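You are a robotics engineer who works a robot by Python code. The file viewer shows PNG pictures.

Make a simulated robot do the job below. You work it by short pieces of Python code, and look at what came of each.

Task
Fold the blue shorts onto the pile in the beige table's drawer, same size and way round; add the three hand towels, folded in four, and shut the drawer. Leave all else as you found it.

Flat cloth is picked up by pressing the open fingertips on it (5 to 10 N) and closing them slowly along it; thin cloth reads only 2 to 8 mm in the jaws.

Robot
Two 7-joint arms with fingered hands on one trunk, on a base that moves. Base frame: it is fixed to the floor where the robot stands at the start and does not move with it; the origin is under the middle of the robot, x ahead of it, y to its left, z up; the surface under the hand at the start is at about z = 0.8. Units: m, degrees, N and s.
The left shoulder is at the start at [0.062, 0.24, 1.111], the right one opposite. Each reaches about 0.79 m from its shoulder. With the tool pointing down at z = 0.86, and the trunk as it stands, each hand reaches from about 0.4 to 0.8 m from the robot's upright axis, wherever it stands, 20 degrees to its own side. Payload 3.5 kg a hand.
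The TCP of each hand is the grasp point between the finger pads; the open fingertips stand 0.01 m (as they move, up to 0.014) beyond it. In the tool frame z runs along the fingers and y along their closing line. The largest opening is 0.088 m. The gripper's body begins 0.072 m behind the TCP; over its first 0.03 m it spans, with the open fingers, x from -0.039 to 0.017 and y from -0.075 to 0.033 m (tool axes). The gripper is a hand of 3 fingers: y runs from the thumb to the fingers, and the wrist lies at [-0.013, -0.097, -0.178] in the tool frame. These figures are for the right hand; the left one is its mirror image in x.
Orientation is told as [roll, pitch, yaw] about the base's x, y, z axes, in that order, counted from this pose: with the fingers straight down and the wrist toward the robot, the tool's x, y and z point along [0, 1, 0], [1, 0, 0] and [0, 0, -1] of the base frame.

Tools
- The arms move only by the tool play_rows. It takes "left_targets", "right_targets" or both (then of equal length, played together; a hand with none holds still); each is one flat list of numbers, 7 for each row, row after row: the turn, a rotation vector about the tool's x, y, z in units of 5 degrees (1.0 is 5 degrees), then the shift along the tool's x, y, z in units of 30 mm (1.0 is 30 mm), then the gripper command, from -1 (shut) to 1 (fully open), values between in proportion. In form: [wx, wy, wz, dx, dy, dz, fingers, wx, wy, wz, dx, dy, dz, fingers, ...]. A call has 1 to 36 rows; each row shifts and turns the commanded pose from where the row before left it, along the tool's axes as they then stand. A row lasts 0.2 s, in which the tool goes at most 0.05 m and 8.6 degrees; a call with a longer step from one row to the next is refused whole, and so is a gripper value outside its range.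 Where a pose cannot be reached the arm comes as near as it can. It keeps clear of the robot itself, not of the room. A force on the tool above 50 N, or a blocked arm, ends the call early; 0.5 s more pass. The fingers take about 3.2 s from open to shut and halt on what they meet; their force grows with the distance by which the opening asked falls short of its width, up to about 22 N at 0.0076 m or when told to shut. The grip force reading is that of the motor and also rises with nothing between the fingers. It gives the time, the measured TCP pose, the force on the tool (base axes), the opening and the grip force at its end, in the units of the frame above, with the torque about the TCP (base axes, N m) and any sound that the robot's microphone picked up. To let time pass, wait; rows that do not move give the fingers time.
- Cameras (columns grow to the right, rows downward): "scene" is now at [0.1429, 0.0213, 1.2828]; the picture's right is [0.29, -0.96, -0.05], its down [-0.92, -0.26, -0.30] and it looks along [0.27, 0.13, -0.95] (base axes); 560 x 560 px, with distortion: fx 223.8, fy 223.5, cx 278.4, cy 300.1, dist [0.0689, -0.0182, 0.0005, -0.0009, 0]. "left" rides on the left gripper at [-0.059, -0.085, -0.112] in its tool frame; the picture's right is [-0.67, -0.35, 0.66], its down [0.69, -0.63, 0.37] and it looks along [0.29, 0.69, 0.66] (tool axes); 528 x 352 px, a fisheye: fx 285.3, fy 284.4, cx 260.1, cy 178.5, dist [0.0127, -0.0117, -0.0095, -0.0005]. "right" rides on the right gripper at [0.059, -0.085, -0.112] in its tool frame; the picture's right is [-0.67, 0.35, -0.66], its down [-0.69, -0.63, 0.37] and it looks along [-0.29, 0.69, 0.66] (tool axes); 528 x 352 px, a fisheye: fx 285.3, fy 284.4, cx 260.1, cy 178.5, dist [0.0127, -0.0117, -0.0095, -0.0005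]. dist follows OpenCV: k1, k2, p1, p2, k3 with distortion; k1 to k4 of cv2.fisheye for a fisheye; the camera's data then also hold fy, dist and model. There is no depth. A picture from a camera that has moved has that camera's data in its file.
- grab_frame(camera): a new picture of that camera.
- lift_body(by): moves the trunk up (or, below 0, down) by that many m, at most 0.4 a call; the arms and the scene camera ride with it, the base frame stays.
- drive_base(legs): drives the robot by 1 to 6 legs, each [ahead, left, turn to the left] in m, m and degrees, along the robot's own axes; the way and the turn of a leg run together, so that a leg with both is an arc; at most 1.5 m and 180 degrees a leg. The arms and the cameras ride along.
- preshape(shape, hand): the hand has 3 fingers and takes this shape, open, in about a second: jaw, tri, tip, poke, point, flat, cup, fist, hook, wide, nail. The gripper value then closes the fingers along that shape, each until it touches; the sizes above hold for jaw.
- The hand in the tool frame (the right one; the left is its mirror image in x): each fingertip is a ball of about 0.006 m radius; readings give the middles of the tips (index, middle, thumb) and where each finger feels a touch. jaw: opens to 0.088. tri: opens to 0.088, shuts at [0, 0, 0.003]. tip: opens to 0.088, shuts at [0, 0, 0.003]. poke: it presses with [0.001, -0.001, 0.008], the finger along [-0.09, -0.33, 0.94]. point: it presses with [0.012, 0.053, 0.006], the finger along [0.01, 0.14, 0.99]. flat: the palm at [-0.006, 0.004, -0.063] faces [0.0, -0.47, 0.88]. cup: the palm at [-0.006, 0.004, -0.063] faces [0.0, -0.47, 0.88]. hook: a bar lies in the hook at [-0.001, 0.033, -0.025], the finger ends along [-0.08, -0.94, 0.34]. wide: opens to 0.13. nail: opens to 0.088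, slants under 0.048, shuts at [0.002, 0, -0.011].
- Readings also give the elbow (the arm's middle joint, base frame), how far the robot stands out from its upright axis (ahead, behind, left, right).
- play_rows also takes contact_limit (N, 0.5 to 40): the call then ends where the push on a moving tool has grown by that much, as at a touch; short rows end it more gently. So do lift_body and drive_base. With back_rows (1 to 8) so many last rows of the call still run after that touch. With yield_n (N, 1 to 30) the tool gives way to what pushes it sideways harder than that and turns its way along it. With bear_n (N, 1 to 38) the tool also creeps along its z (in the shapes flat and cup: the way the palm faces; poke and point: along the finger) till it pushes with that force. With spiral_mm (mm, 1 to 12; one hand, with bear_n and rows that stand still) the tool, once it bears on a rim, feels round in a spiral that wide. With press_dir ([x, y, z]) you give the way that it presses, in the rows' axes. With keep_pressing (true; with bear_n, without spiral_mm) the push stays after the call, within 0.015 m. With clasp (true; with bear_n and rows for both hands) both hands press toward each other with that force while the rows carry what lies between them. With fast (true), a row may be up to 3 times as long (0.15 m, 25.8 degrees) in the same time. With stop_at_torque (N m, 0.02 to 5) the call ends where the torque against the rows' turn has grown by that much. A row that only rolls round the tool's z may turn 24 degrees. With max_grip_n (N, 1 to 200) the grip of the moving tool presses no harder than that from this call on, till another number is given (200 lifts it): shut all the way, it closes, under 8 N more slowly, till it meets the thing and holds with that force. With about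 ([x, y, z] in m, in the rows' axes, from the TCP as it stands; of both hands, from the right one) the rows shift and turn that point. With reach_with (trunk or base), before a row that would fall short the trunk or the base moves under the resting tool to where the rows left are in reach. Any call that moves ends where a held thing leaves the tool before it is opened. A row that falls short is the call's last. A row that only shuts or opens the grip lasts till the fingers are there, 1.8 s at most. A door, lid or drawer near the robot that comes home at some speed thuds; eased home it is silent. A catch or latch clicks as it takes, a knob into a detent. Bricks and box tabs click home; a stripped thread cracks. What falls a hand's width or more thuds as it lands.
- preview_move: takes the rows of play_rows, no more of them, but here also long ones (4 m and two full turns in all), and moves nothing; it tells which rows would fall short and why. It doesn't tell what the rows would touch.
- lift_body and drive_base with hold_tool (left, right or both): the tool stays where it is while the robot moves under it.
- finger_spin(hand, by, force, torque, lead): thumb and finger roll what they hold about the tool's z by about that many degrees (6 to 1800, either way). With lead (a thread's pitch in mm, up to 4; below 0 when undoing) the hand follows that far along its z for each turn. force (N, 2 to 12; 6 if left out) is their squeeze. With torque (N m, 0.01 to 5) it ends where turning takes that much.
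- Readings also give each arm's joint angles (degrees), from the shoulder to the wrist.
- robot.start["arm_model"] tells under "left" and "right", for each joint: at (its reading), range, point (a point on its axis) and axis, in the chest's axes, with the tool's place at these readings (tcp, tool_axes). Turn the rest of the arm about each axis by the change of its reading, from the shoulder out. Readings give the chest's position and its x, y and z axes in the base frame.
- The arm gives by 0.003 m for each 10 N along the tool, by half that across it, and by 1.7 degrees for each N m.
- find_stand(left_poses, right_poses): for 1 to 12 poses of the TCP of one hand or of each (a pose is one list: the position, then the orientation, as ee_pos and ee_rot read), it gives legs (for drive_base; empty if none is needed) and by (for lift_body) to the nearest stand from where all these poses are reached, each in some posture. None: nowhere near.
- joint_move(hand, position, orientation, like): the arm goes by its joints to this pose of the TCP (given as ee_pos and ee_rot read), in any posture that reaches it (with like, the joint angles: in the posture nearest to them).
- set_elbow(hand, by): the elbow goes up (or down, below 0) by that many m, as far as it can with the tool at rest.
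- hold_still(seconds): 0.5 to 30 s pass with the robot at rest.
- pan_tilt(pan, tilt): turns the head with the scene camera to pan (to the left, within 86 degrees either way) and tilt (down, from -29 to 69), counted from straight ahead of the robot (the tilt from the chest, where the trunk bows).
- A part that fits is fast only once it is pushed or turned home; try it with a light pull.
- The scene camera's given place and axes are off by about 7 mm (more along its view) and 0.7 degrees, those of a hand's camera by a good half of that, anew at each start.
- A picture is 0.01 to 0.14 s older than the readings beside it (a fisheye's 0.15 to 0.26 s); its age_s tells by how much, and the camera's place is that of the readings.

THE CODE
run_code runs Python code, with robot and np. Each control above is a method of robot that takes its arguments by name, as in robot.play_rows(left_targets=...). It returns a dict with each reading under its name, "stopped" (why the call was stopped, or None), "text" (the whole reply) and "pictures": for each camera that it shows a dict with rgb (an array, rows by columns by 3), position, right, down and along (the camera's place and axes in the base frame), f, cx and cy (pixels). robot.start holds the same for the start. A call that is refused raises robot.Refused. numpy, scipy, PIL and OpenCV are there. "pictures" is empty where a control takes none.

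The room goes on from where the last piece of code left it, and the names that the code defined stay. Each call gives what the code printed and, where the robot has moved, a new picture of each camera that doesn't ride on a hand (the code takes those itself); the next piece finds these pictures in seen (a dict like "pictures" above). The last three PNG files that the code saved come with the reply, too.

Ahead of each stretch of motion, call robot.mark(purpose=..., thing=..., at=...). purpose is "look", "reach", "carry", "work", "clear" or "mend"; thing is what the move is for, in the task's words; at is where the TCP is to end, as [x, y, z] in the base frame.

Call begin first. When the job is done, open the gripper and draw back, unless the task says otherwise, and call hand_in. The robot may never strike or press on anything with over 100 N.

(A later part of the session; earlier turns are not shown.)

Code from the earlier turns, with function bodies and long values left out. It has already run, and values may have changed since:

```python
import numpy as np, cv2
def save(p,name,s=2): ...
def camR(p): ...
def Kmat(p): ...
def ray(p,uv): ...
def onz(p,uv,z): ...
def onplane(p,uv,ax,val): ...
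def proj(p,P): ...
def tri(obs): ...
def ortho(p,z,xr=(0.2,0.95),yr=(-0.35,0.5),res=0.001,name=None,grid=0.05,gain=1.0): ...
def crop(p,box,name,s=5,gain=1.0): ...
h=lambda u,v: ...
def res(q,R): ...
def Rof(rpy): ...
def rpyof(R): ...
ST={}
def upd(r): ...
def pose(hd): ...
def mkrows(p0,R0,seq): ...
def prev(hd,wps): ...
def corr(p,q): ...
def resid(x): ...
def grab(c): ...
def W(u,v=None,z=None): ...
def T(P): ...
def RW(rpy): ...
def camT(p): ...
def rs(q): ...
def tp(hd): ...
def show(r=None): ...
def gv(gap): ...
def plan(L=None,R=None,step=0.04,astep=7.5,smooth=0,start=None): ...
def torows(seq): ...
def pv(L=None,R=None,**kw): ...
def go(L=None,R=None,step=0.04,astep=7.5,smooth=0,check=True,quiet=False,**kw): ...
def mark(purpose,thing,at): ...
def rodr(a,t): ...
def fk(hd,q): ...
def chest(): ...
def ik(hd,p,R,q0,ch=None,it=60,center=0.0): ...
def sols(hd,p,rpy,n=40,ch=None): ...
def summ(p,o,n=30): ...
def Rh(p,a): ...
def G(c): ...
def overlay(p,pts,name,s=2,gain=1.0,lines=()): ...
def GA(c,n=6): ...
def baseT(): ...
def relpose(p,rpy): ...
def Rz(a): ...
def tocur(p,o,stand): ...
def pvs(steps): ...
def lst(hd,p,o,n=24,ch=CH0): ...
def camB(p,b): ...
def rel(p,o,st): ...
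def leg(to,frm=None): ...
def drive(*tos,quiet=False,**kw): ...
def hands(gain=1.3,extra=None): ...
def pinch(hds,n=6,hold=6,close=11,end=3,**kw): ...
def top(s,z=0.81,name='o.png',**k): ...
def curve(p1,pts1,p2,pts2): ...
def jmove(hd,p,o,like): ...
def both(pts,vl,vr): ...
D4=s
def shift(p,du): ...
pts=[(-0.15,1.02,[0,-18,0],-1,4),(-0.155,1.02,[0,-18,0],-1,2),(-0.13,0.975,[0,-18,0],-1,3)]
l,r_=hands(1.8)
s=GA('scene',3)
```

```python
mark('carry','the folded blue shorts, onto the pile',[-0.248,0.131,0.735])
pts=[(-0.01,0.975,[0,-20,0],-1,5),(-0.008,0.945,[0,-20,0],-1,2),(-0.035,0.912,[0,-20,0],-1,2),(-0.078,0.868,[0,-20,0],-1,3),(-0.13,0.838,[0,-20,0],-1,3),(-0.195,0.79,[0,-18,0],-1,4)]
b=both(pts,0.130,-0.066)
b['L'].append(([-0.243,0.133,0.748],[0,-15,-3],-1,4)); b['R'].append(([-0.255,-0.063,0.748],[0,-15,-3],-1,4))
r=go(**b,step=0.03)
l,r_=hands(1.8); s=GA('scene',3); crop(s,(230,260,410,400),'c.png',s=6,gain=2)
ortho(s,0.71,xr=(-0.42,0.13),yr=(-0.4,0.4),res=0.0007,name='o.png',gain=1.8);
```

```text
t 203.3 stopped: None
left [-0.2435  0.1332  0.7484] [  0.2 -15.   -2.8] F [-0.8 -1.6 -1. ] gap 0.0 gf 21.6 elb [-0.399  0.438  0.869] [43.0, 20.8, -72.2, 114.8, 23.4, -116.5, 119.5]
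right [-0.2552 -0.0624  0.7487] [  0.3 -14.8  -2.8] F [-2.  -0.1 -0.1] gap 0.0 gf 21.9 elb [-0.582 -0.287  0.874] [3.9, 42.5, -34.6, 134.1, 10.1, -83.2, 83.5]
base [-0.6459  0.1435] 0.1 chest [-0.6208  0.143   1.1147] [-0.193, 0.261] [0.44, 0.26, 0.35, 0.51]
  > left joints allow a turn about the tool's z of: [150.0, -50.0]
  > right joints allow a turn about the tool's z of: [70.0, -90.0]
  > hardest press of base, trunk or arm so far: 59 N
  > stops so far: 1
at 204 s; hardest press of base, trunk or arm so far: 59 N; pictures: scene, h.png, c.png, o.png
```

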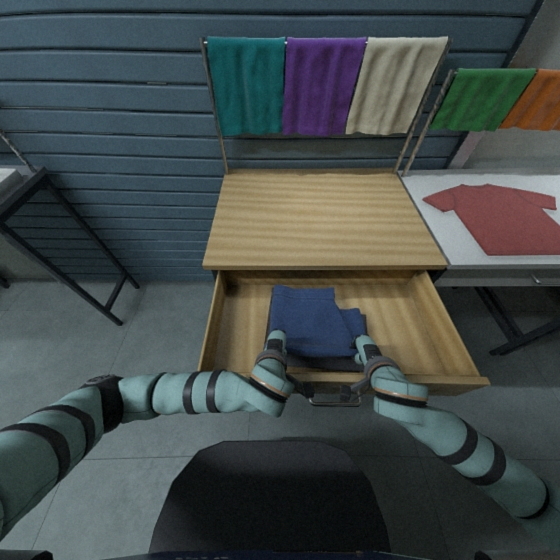

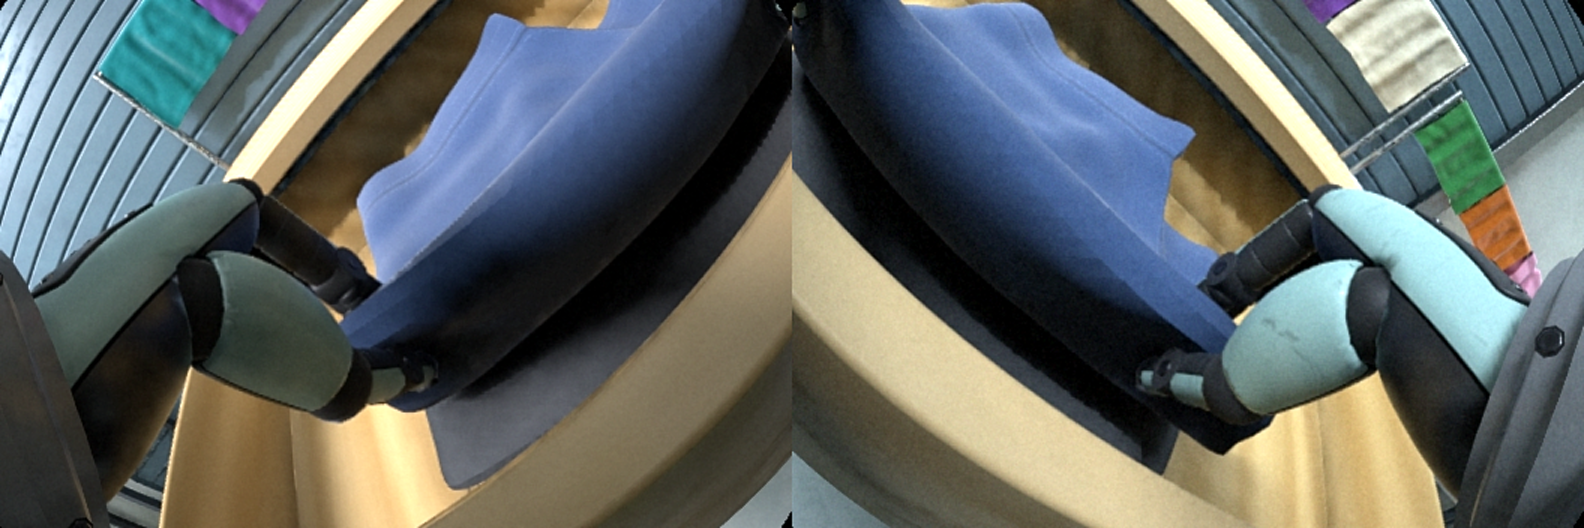

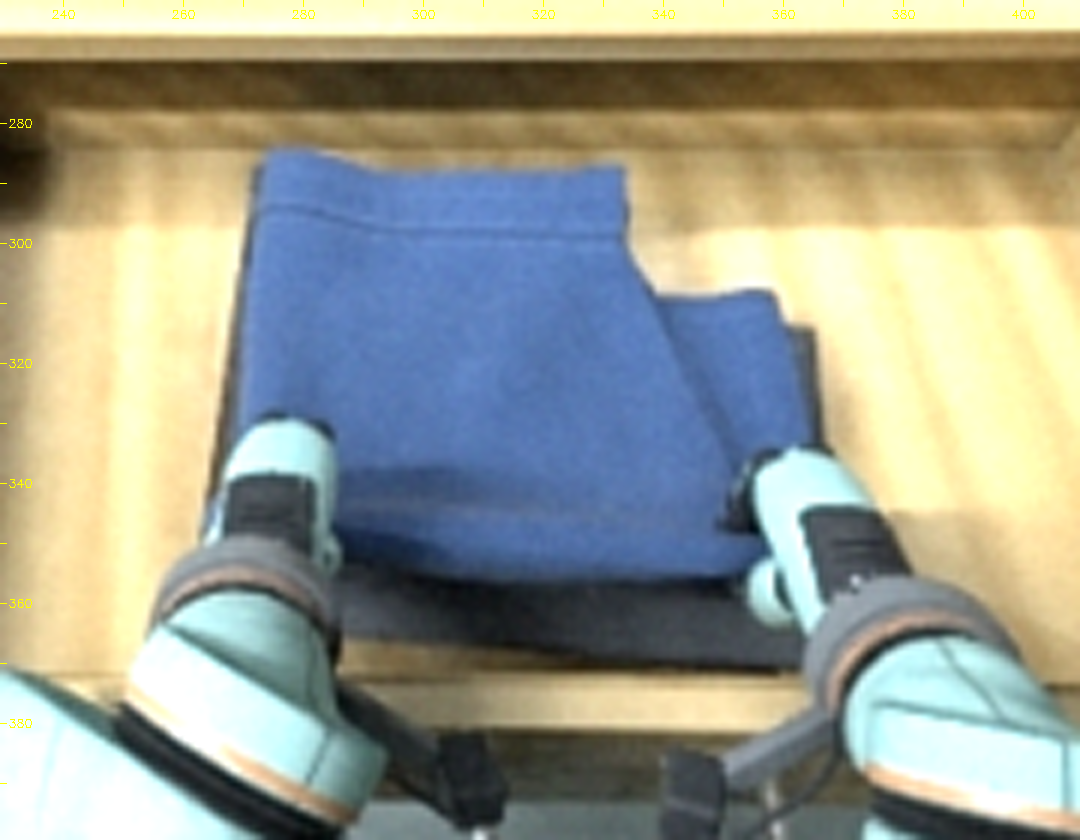

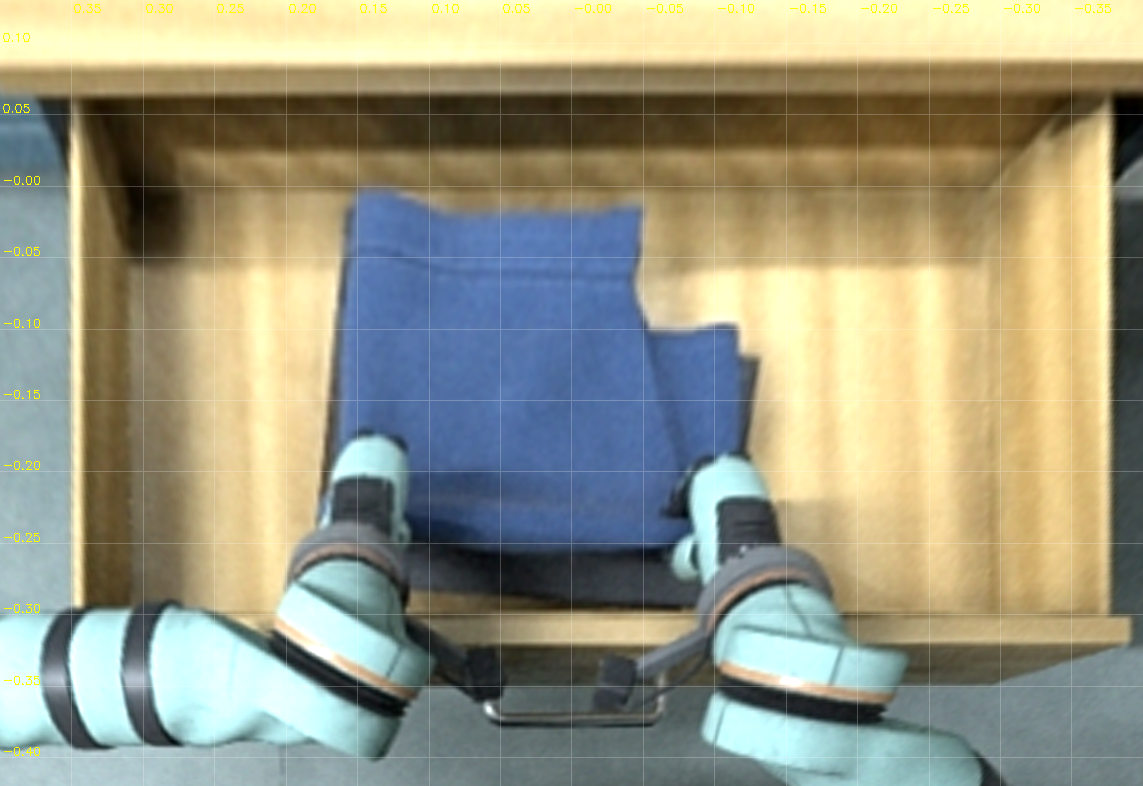

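```python
mark('clear','the folded blue shorts',[-0.2,0.16,0.84])
g=gv(0.036)
Lw=[([-0.243,0.134,0.748],[0,-15,-3],g,3),([-0.243,0.134,0.80],[0,-15,-3],g,3),([-0.18,0.16,0.845],[0,-25,-3],gv(0.05),3)]
Rw=[([-0.252,-0.062,0.75],[0,-15,-3],g,3),([-0.25,-0.062,0.80],[0,-15,-3],g,3),([-0.18,-0.10,0.845],[0,-25,-3],gv(0.05),3)]
r=go(L=Lw,R=Rw)
l,r_=hands(1.8); s=GA('scene',3); crop(s,(230,260,410,400),'c.png',s=6,gain=2)
```

```text
t 205.8 stopped: None
left [-0.1796  0.1605  0.8443] [  0.  -25.   -3.4] F [-0.3 -1.9 -0.9] gap 0.0481 gf 0.1 elb [-0.36   0.465  0.908] [50.7, 27.8, -64.1, 122.5, 26.5, -117.0, 114.5]
right [-0.1801 -0.1001  0.8453] [ -0.3 -24.8  -2.9] F [-4.9  0.4 -1. ] gap 0.0492 gf 0.0 elb [-0.533 -0.31   0.899] [12.6, 48.2, -22.4, 136.2, 20.8, -83.6, 80.0]
base [-0.6459  0.1435] 0.1 chest [-0.6205  0.1431  1.1146] [-0.193, 0.261] [0.51, 0.26, 0.38, 0.53]
  > left joints allow a turn about the tool's z of: [110.0, -60.0]
  > right joints allow a turn about the tool's z of: [70.0, -70.0]
  > hardest press of base, trunk or arm so far: 59 N
  > stops so far: 1
at 206 s; hardest press of base, trunk or arm so far: 59 N; pictures: scene, h.png, c.png
```

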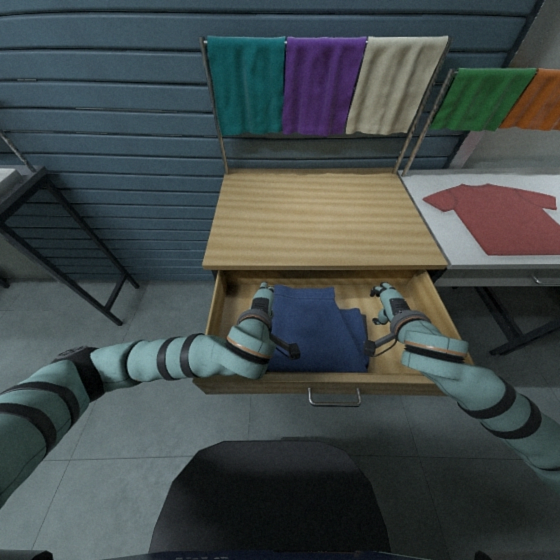

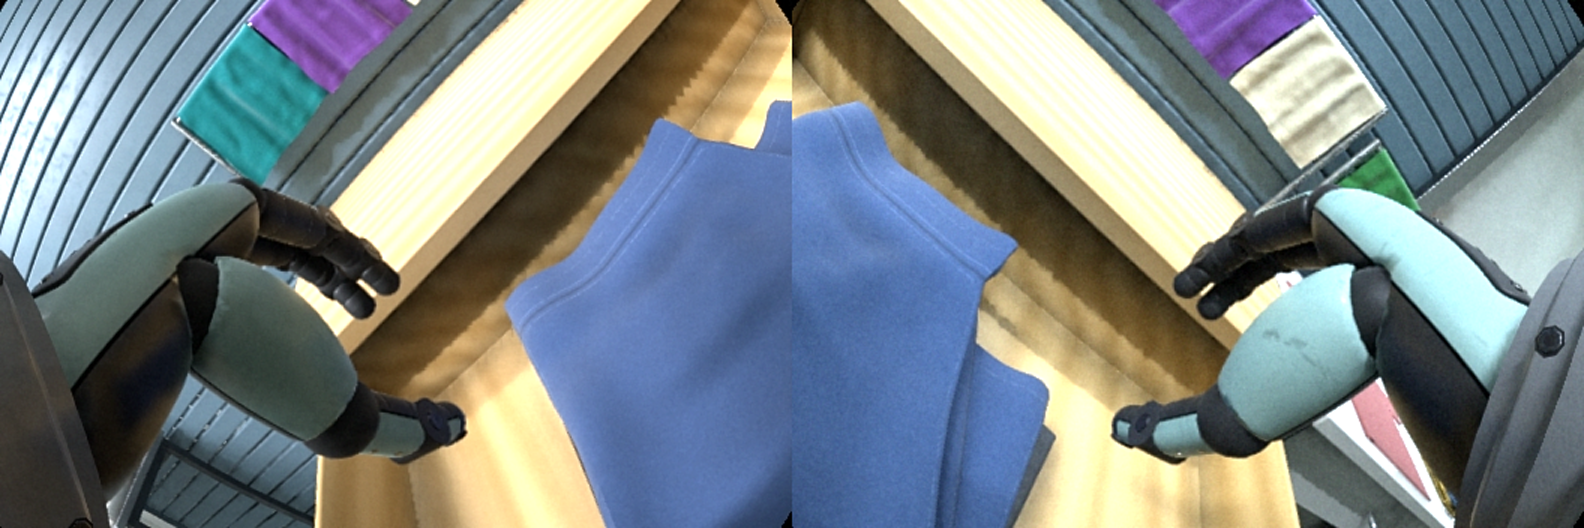

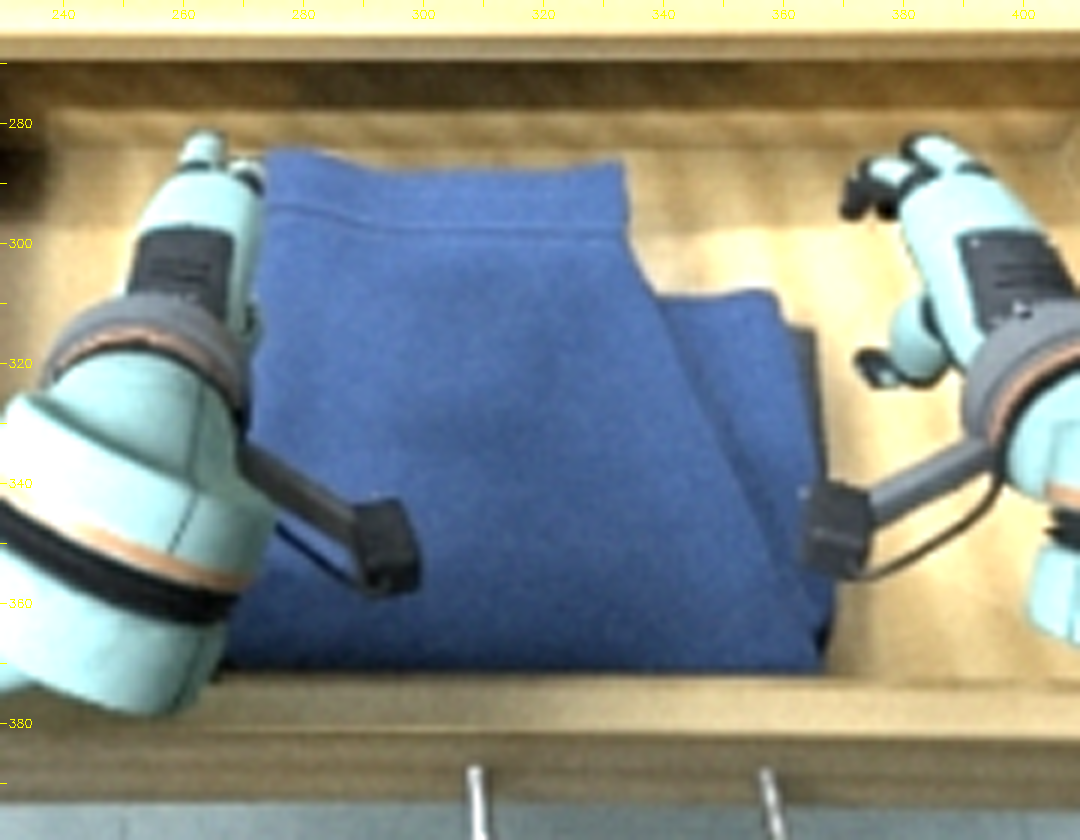

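```python
l=GA('left',3); r_=GA('right',3); s=GA('scene',4); E1=(s,l,r_)
print('waist R',tri([(s,(333,286.5)),(l,(439,79)),(r_,(150,162))]))
print('waist notch R',tri([(s,(333.5,298.5)),(l,(466,93)),(r_,(130,187))]))
print('waist L',tri([(s,(274,285)),(l,(337,201))]))
print('hump',tri([(s,(280,284.3)),(r_,(45,68))]))
print('hem corner',tri([(s,(358.5,308.5)),(r_,(169,257))]))
print('cross',tri([(s,(338.5,309)),(r_,(122,228)),(l,(503,99))]))
crop(r_,(0,50,220,352),'c.png',s=4,gain=1.8); crop(l,(300,50,528,352),'c2.png',s=4,gain=1.5)
ortho(s,0.715,xr=(-0.42,0.13),yr=(-0.4,0.4),res=0.0007,name='o.png',gain=1.8);
```

```text
waist R (array([-0.0467, -0.0366,  0.7541]), [0.0023, 0.001, 0.0015])
waist notch R (array([-0.0814, -0.037 ,  0.739 ]), [0.0028, 0.0011, 0.0019])
waist L (array([-0.0173,  0.1468,  0.725 ]), [0.0037, 0.0037])
hump (array([-0.0276,  0.1325,  0.7354]), [0.0035, 0.0035])
hem corner (array([-0.111 , -0.1077,  0.7277]), [0.0001, 0.0001])
cross (array([-0.1121, -0.0541,  0.7218]), [0.0058, 0.0027, 0.0032])
at 206 s; hardest press of base, trunk or arm so far: 59 N; pictures: c.png, c2.png, o.png
```

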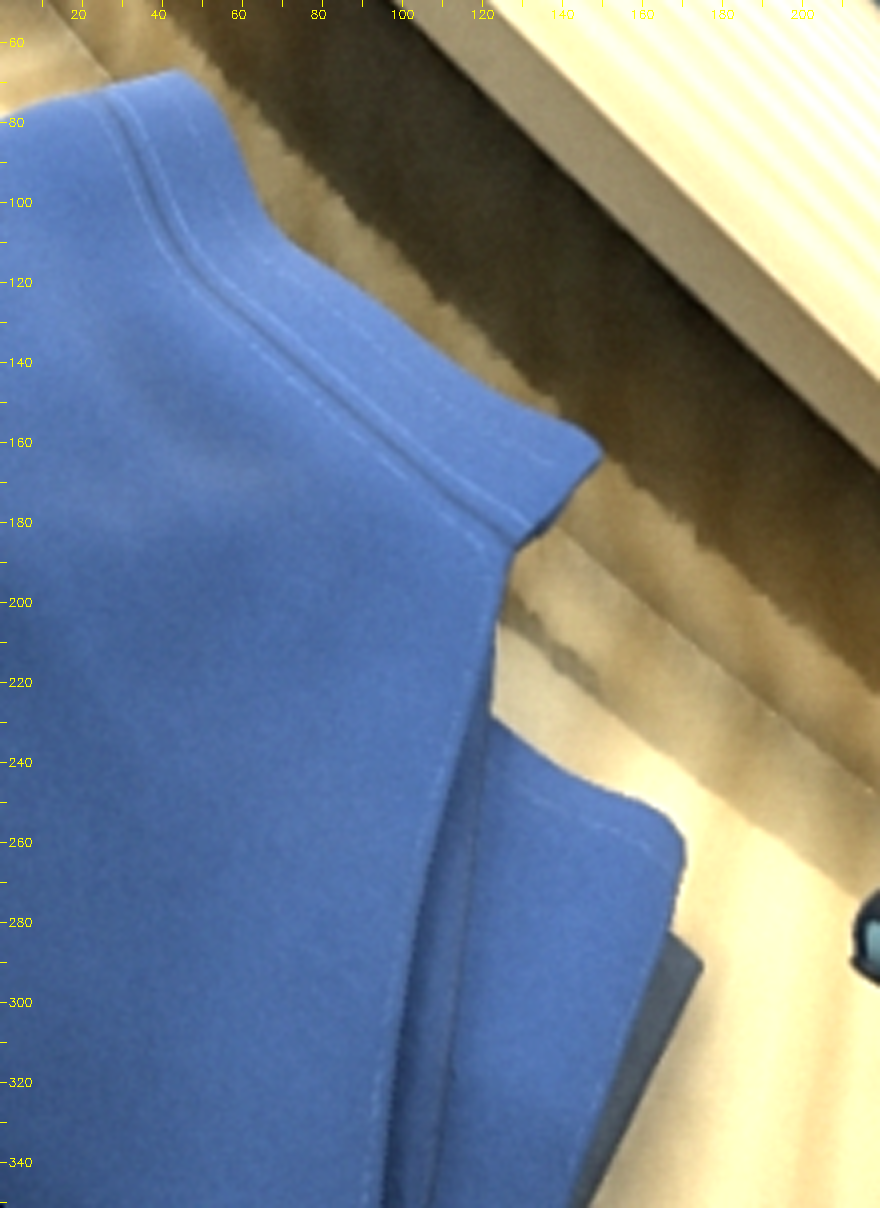

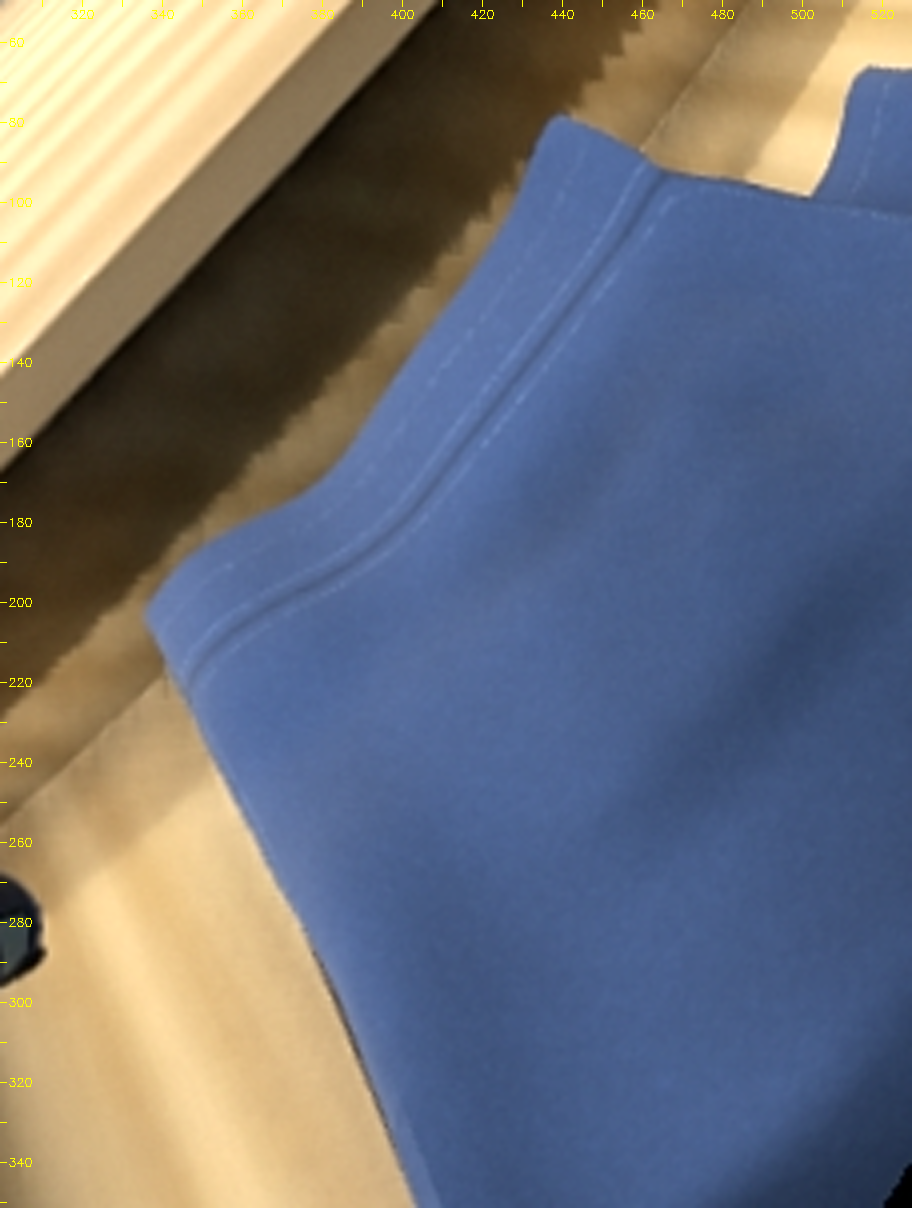

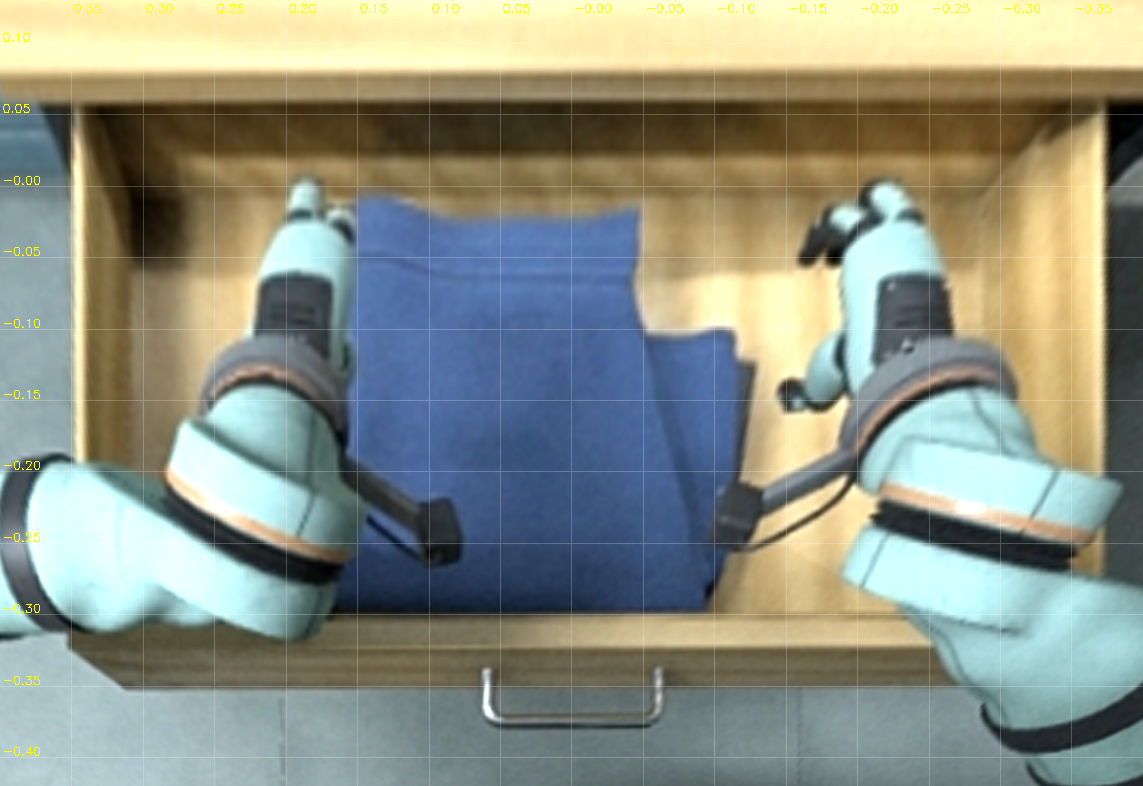

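```python
mark('reach','the blue shorts, the raised corners at the right',[-0.06,-0.2,0.80])
Rw=[([-0.10,-0.17,0.83],[10,-25,35],gv(0.05)),([-0.075,-0.17,0.79],[0,-25,60],gv(0.05))]
print(pv(R=Rw))
r=go(R=Rw,smooth=1)
r_=GA('right',3); overlay(r_,[],'r.png',gain=1.7); E2=r_
```

```text
10 rows; every row is in reach
t 208.5 stopped: None
left [-0.1801  0.1605  0.8447] [ -0.  -25.   -3.3] F [ 0.1 -0.8 -0.7] gap 0.0485 gf 0.0 elb [-0.361  0.464  0.908] [50.5, 27.8, -64.1, 122.8, 26.4, -117.2, 114.6]
right [-0.0757 -0.1704  0.7903] [ -0.3 -25.2  60.2] F [-3.1  0.1  0.3] gap 0.0492 gf 0.0 elb [-0.369 -0.323  1.1  ] [76.8, 70.6, -106.9, 70.3, 8.9, 50.7, 42.4]
base [-0.6459  0.1435] 0.1 chest [-0.62    0.1427  1.1149] [-0.193, 0.261] [0.61, 0.26, 0.38, 0.54]
  > right joints allow a turn about the tool's z of: [40.0, -260.0]
  > hardest press of base, trunk or arm so far: 59 N
  > stops so far: 1
at 208 s; hardest press of base, trunk or arm so far: 59 N; pictures: scene, r.png
```

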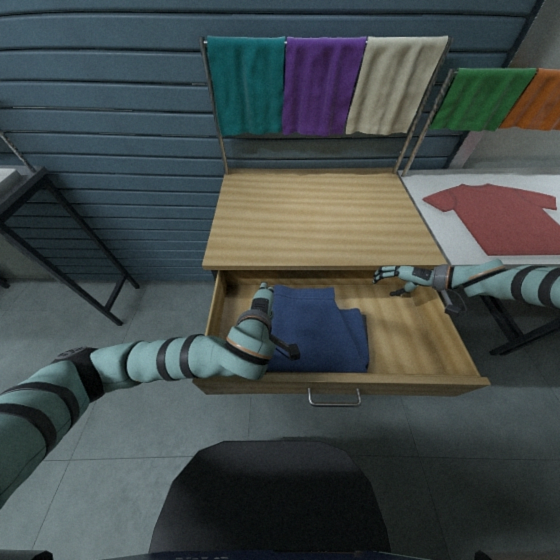

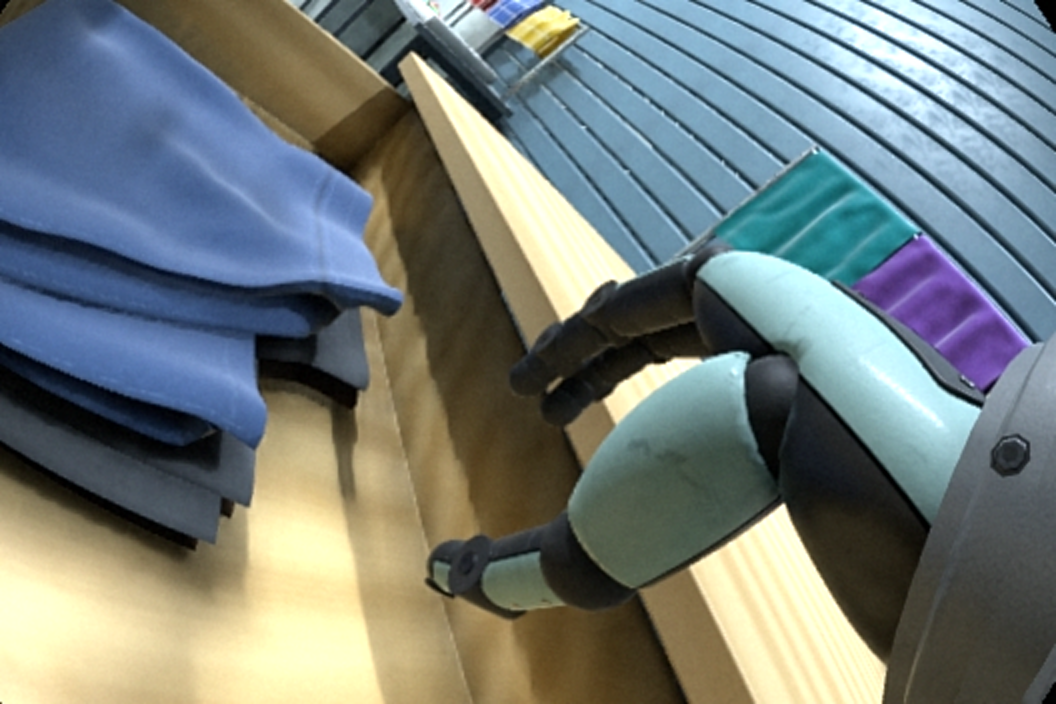

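```python
crop(r_,(0,90,220,290),'c.png',s=5,gain=2.6)
s=GA('scene',4)
print('waist top corner',tri([(s,(333,286.5)),(r_,h(402,298)),(E1[1],(439,79))]))
print('hem top',tri([(s,(358.5,308.5)),(r_,h(266,415))]), 'hem tip',tri([(E1[2],(170,262)),(r_,h(256,449))]))
print('grey waist corner',tri([(D4,h(661,607)),(r_,h(368,388))]),'grey hem',tri([(D4,h(725,647)),(r_,h(250,505))]))
```

```text
waist top corner (array([-0.0462, -0.0366,  0.7525]), [0.0018, 0.0022, 0.0022])
hem top (array([-0.1045, -0.1117,  0.7189]), [0.0003, 0.0003]) hem tip (array([-0.1003, -0.1183,  0.7092]), [0.0024, 0.0024])
grey waist corner (array([-0.0191, -0.036 ,  0.6918]), [0.0005, 0.0005]) grey hem (array([-0.0904, -0.1271,  0.6844]), [0.0015, 0.0015])
at 208 s; hardest press of base, trunk or arm so far: 59 N; pictures: c.png
```

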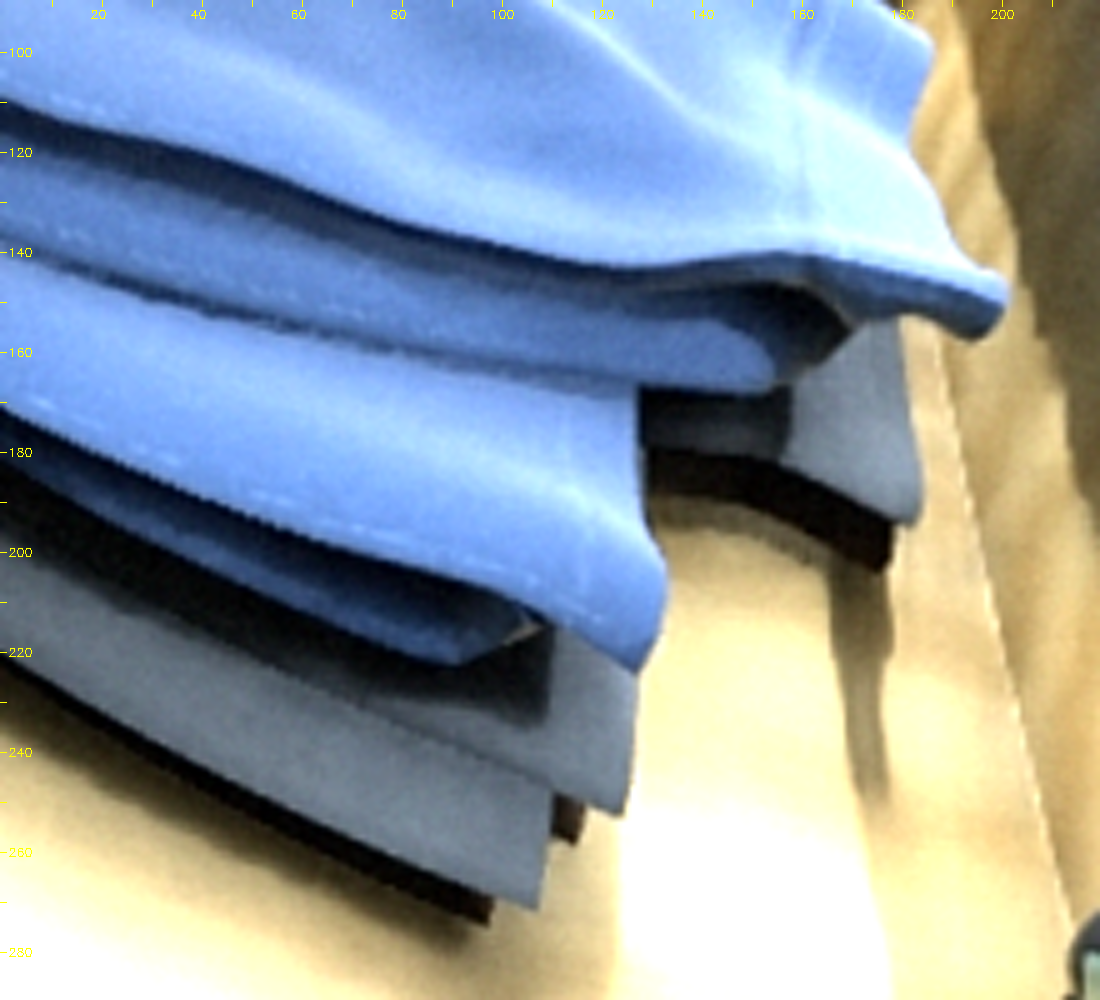

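```python
print('top edge',curve(r_,[(0,110),(40,120),(80,134),(125,143),(160,139)],E1[2],[(93,352),(96,310),(105,265),(118,220),(127,187),(138,177)]))
print('2nd edge',curve(r_,[(0,141),(40,151),(80,160),(125,166),(150,168)],E1[2],[(107,352),(112,310),(118,265),(122,228),(123,200)]))
print('leg edge',curve(r_,[(0,172),(40,189),(80,201),(105,208)],E1[2],[(146,352),(153,320),(163,292),(168,275),(170,262)]))
for z in (0.70,0.71,0.72): print(z,onz(r_,[(153,168),(168,154),(90,222),(108,214),(50,207)],z))
p,Q=tp('right'); print([p+Q@np.array(f) for f in ST['right_fingertips']])
```

```text
top edge [[-0.2226 -0.08    0.7172  0.    ]
 [-0.1904 -0.0695  0.7187  0.0001]
 [-0.1555 -0.0607  0.7186  0.0001]
 [-0.116  -0.0503  0.7243  0.0001]
 [-0.0874 -0.038   0.7378  0.0002]]
2nd edge [[-0.2121 -0.0935  0.7048  0.    ]
 [-0.1801 -0.0849  0.7062  0.0001]
 [-0.1472 -0.0752  0.7072  0.    ]
 [-0.1062 -0.0598  0.7098  0.0001]
 [-0.0793 -0.0472  0.7108  0.    ]]
leg edge [[-0.2019 -0.1226  0.7102  0.0001]
 [-0.1722 -0.1207  0.7097  0.0001]
 [-0.1437 -0.1198  0.7133  0.0001]
 [-0.1251 -0.1186  0.715   0.    ]]
0.7 [[-0.0671 -0.0299  0.7   ]
 [-0.0435  0.0084  0.7   ]
 [-0.1296 -0.1226  0.7   ]
 [-0.1151 -0.1094  0.7   ]
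 [-0.1608 -0.1232  0.7   ]]
0.71 [[-0.075  -0.0439  0.71  ]
 [-0.0529 -0.0081  0.71  ]
 [-0.1335 -0.1307  0.71  ]
 [-0.12   -0.1183  0.71  ]
 [-0.1627 -0.1312  0.71  ]]
0.72 [[-0.083  -0.0579  0.72  ]
 [-0.0624 -0.0245  0.72  ]
 [-0.1375 -0.1387  0.72  ]
 [-0.1249 -0.1272  0.72  ]
 [-0.1647 -0.1392  0.72  ]]
[array([-0.0658, -0.1423,  0.8011]), array([-0.0536, -0.1502,  0.8012]), array([-0.0903, -0.1948,  0.7743])]
at 208 s; hardest press of base, trunk or arm so far: 59 N; pictures: none, as the robot has not moved
```

```python
th=np.array(ST['right_fingertips'][2]); print(th)
def tipw(p,o,n=None,g=None): 
    w=(np.array(p)-Rof(o)@th,o,g); return w+((n,) if n else ())
o=[0,-45,58]
mark('work','the blue shorts, turning the inner waist corner out',tipw([-0.04,-0.03,0.709],o)[0])
Rw=[tipw([-0.108,-0.10,0.745],o),tipw([-0.105,-0.068,0.7185],o,3),tipw([-0.099,-0.022,0.7185],o,4),tipw([-0.065,-0.018,0.715],o,3),tipw([-0.04,-0.03,0.707],o,3),tipw([-0.045,-0.085,0.715],o,3),tipw([-0.09,-0.16,0.745],[0,-36,58],3)]
print(pv(R=Rw))
r=go(R=Rw)
r_=GA('right',3); overlay(r_,[],'r.png',gain=1.7); s=GA('scene',3); crop(s,(230,260,410,400),'c.png',s=6,gain=2)
```

```text
[ 0.0006 -0.0325  0.0024]
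22 rows; every row is in reach
t 213.4 stopped: None
left [-0.1798  0.1606  0.8445] [ -0.  -25.   -3.3] F [-0.9 -1.   0. ] gap 0.0485 gf 0.0 elb [-0.361  0.464  0.907] [50.6, 27.8, -63.9, 122.9, 26.5, -117.4, 114.5]
right [-0.0757 -0.1391  0.7659] [  0.2 -36.   57.9] F [-4.7 -0.  -1.5] gap 0.0503 gf 0.0 elb [-0.372 -0.319  1.054] [66.3, 66.1, -98.2, 67.9, 18.6, 54.6, 28.9]
base [-0.6459  0.1436] 0.1 chest [-0.6196  0.1427  1.114 ] [-0.193, 0.261] [0.61, 0.26, 0.38, 0.54]
  > right joints allow a turn about the tool's z of: [40.0, -240.0]
  > hardest press of base, trunk or arm so far: 59 N
  > stops so far: 1
at 213 s; hardest press of base, trunk or arm so far: 59 N; pictures: scene, r.png, c.png
```

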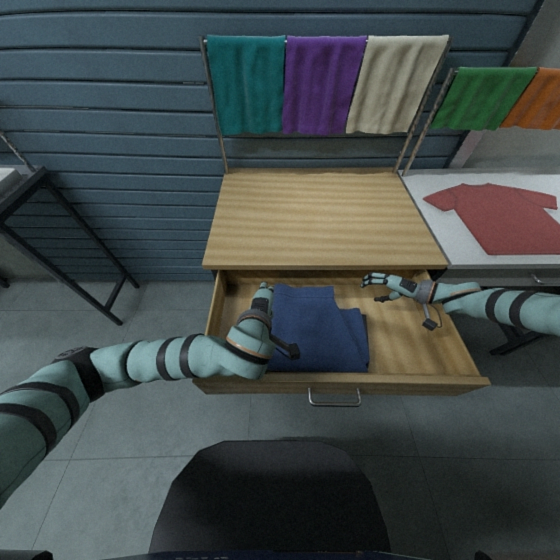

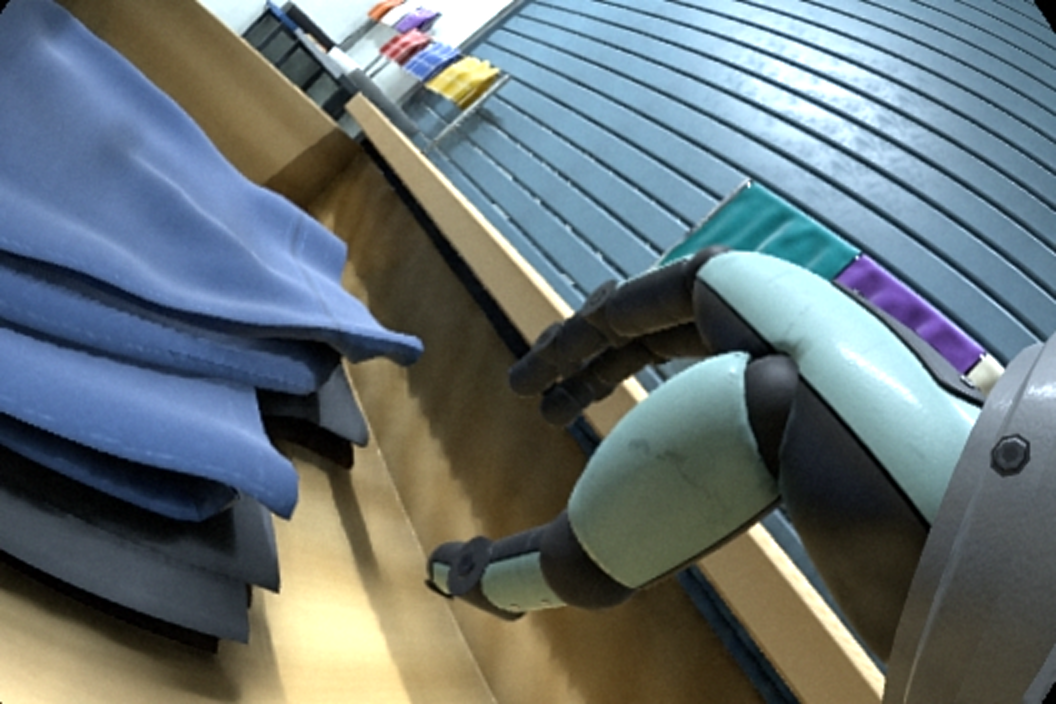

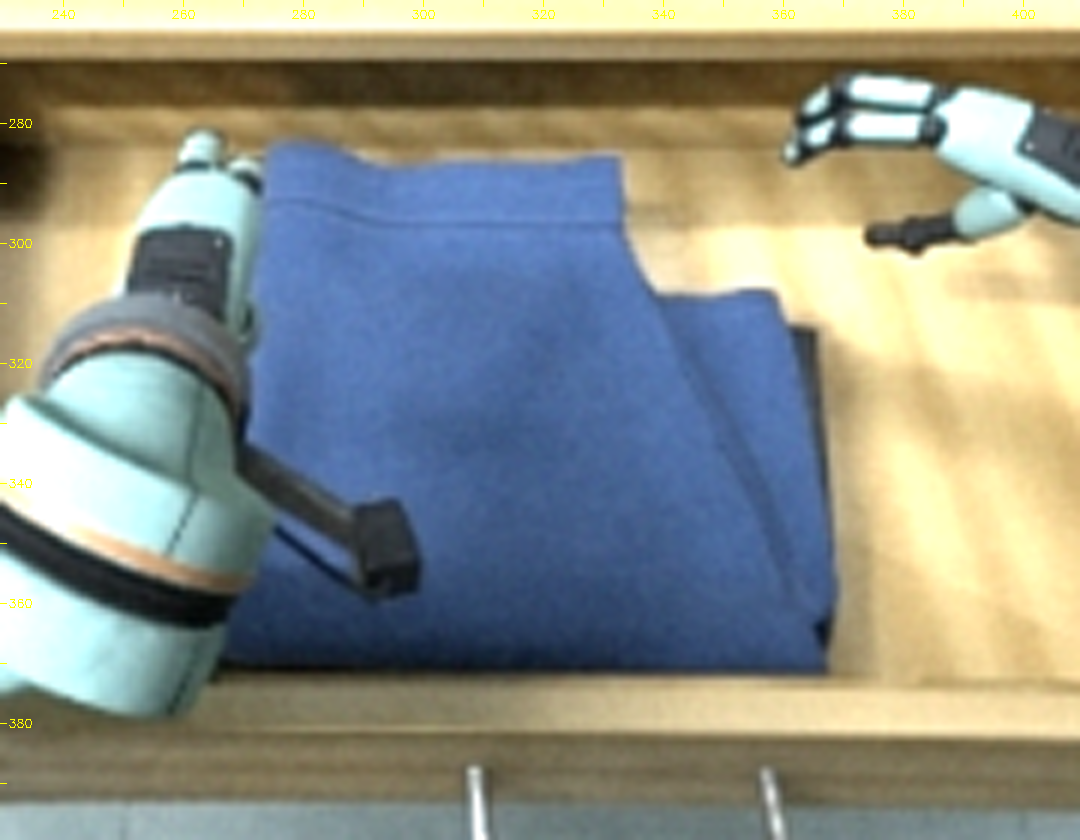

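```python
r_=GA('right',8); E3=r_
crop(r_,(70,130,230,280),'c.png',s=7,gain=3.2)
l=GA('left',4); crop(l,(380,50,528,200),'c2.png',s=6,gain=1.6)
print(tri([(s,(333,286)),(r_,h(422,349))]))
```

```text
(array([-0.0389, -0.0371,  0.7466]), [0.0008, 0.0008])
at 213 s; hardest press of base, trunk or arm so far: 59 N; pictures: c.png, c2.png
```

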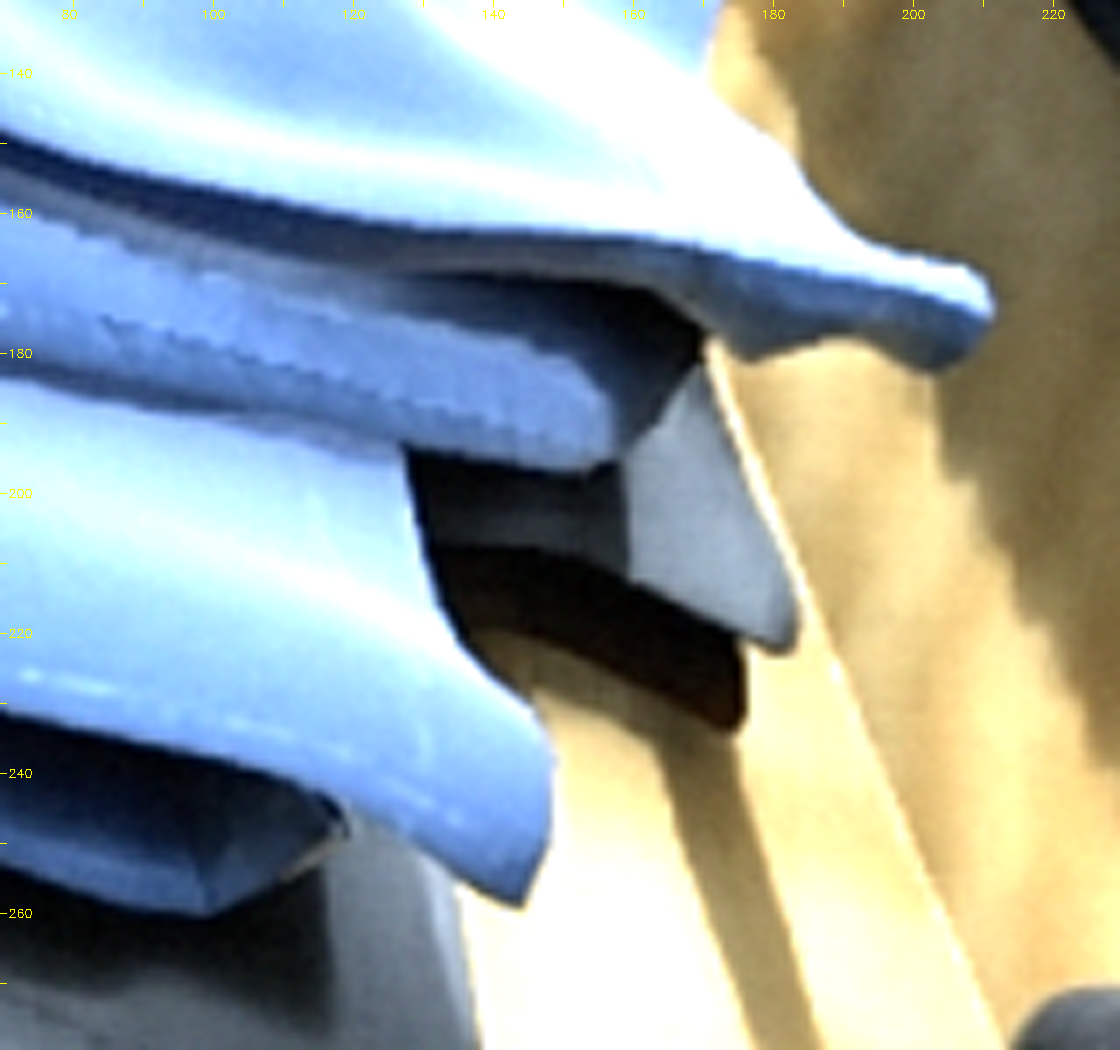

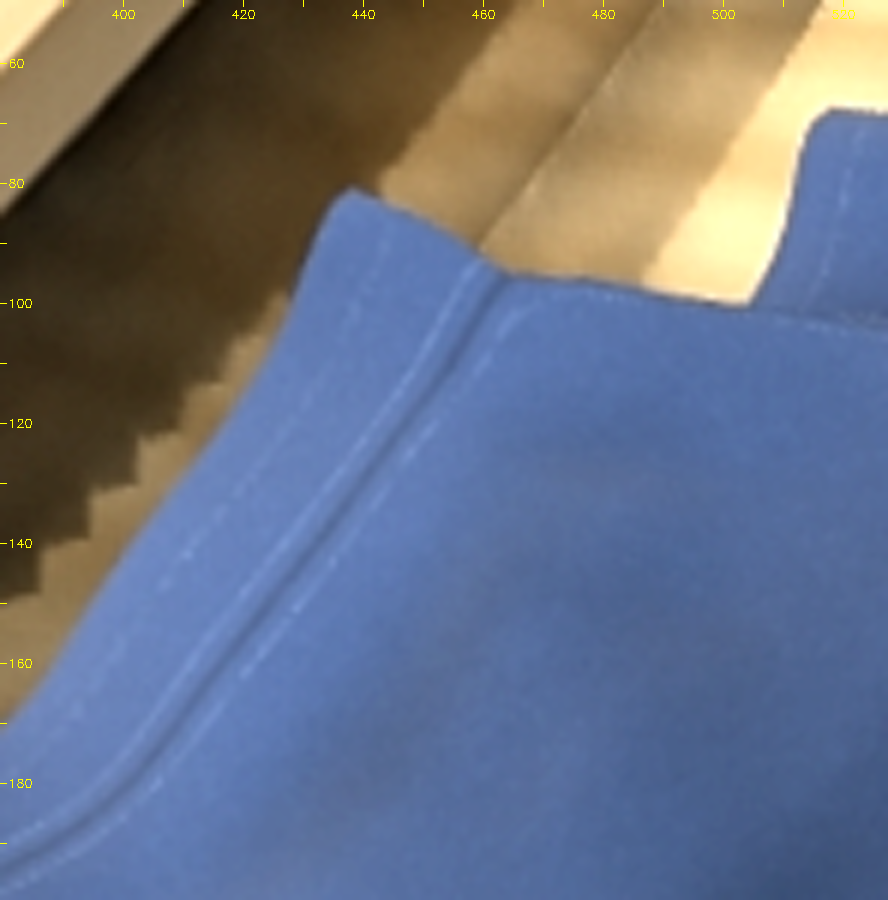

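```python
mark('work','the blue shorts, patting the raised corners flat',[-0.06,-0.03,0.711])
oR=[0,-3,15]; oL=[0,-3,0]
Rw=[([-0.085,-0.07,0.79],[0,-15,35],None),([-0.066,-0.03,0.775],oR,None),([-0.06,-0.03,0.725],oR,None,3),([-0.06,-0.03,0.711],oR,None,2),(None,None,None,1)]
Lw=[([-0.10,0.15,0.80],[0,-10,0],None),([-0.066,0.138,0.775],oL,None),([-0.06,0.14,0.725],oL,None,3),([-0.06,0.14,0.712],oL,None,2),(None,None,None,1)]
print(pv(L=Lw,R=Rw))
```

```text
15 rows; every row is in reach
at 213 s; hardest press of base, trunk or arm so far: 59 N; pictures: scene
```

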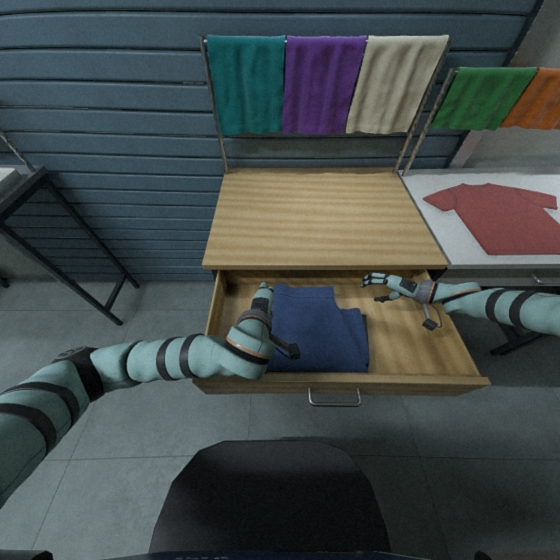

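```python
r=go(L=Lw,R=Rw)
Rw=[([-0.07,-0.035,0.755],oR,None,2),([-0.135,-0.108,0.75],[0,-3,0],None,3),([-0.135,-0.11,0.702],[0,-3,0],None,3),(None,None,None,1)]
Lw=[([-0.07,0.14,0.755],oL,None,2),([-0.10,0.2,0.82],[0,-10,0],None,3),([-0.12,0.24,0.85],[0,-15,0],None,3)]
r=go(L=Lw,R=Rw)
mark('clear','the blue shorts',[-0.15,-0.16,0.83])
r=go(R=[([-0.135,-0.115,0.75],[0,-3,0],None,2),([-0.15,-0.16,0.825],[0,-20,20],None)],quiet=True)
l,r_=hands(1.8); s=GA('scene',3); crop(s,(230,260,410,400),'c.png',s=6,gain=2)
```

```text
t 217.0 stopped: None
left [-0.0592  0.1397  0.7115] [-0.1 -2.9  0.2] F [-1.8  0.3  1. ] gap 0.0485 gf 0.0 elb [-0.32   0.391  0.939] [62.6, 16.7, -63.8, 70.8, 37.9, -79.1, 95.3]
right [-0.0598 -0.029   0.7119] [-0.1 -3.  14.8] F [-2.   0.5  4.9] gap 0.0503 gf 0.1 elb [-0.35  -0.261  0.986] [58.1, 48.7, -68.5, 87.6, 45.0, -50.9, 69.4]
base [-0.6459  0.1435] 0.1 chest [-0.6198  0.1432  1.1149] [-0.193, 0.261] [0.65, 0.26, 0.32, 0.47]
  > left joints allow a turn about the tool's z of: [50.0, -60.0]
  > right joints allow a turn about the tool's z of: [120.0, -20.0]
  > hardest press of base, trunk or arm so far: 59 N
  > stops so far: 1
t 220.0 stopped: None
left [-0.1206  0.24    0.8505] [ -0.3 -15.   -0.2] F [-1.2 -0.8 -1.7] gap 0.0496 gf 0.0 elb [-0.351  0.523  0.956] [54.1, 40.9, -53.7, 118.2, 43.2, -104.6, 105.6]
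right [-0.1349 -0.1094  0.7087] [-0.1 -2.2  0.3] F [-4.8 -1.3 18.9] gap 0.0503 gf 0.1 elb [-0.413 -0.325  0.994] [45.9, 62.0, -64.5, 105.5, 37.1, -61.6, 91.4]
base [-0.6459  0.1435] 0.1 chest [-0.6223  0.1445  1.1151] [-0.193, 0.261] [0.58, 0.26, 0.45, 0.54]
  > left joints allow a turn about the tool's z of: [310.0, -80.0]
  > right joints allow a turn about the tool's z of: [130.0, -40.0]
  > hardest press of base, trunk or arm so far: 59 N
  > stops so far: 1
at 222 s; hardest press of base, trunk or arm so far: 59 N; pictures: scene, h.png, c.png
```

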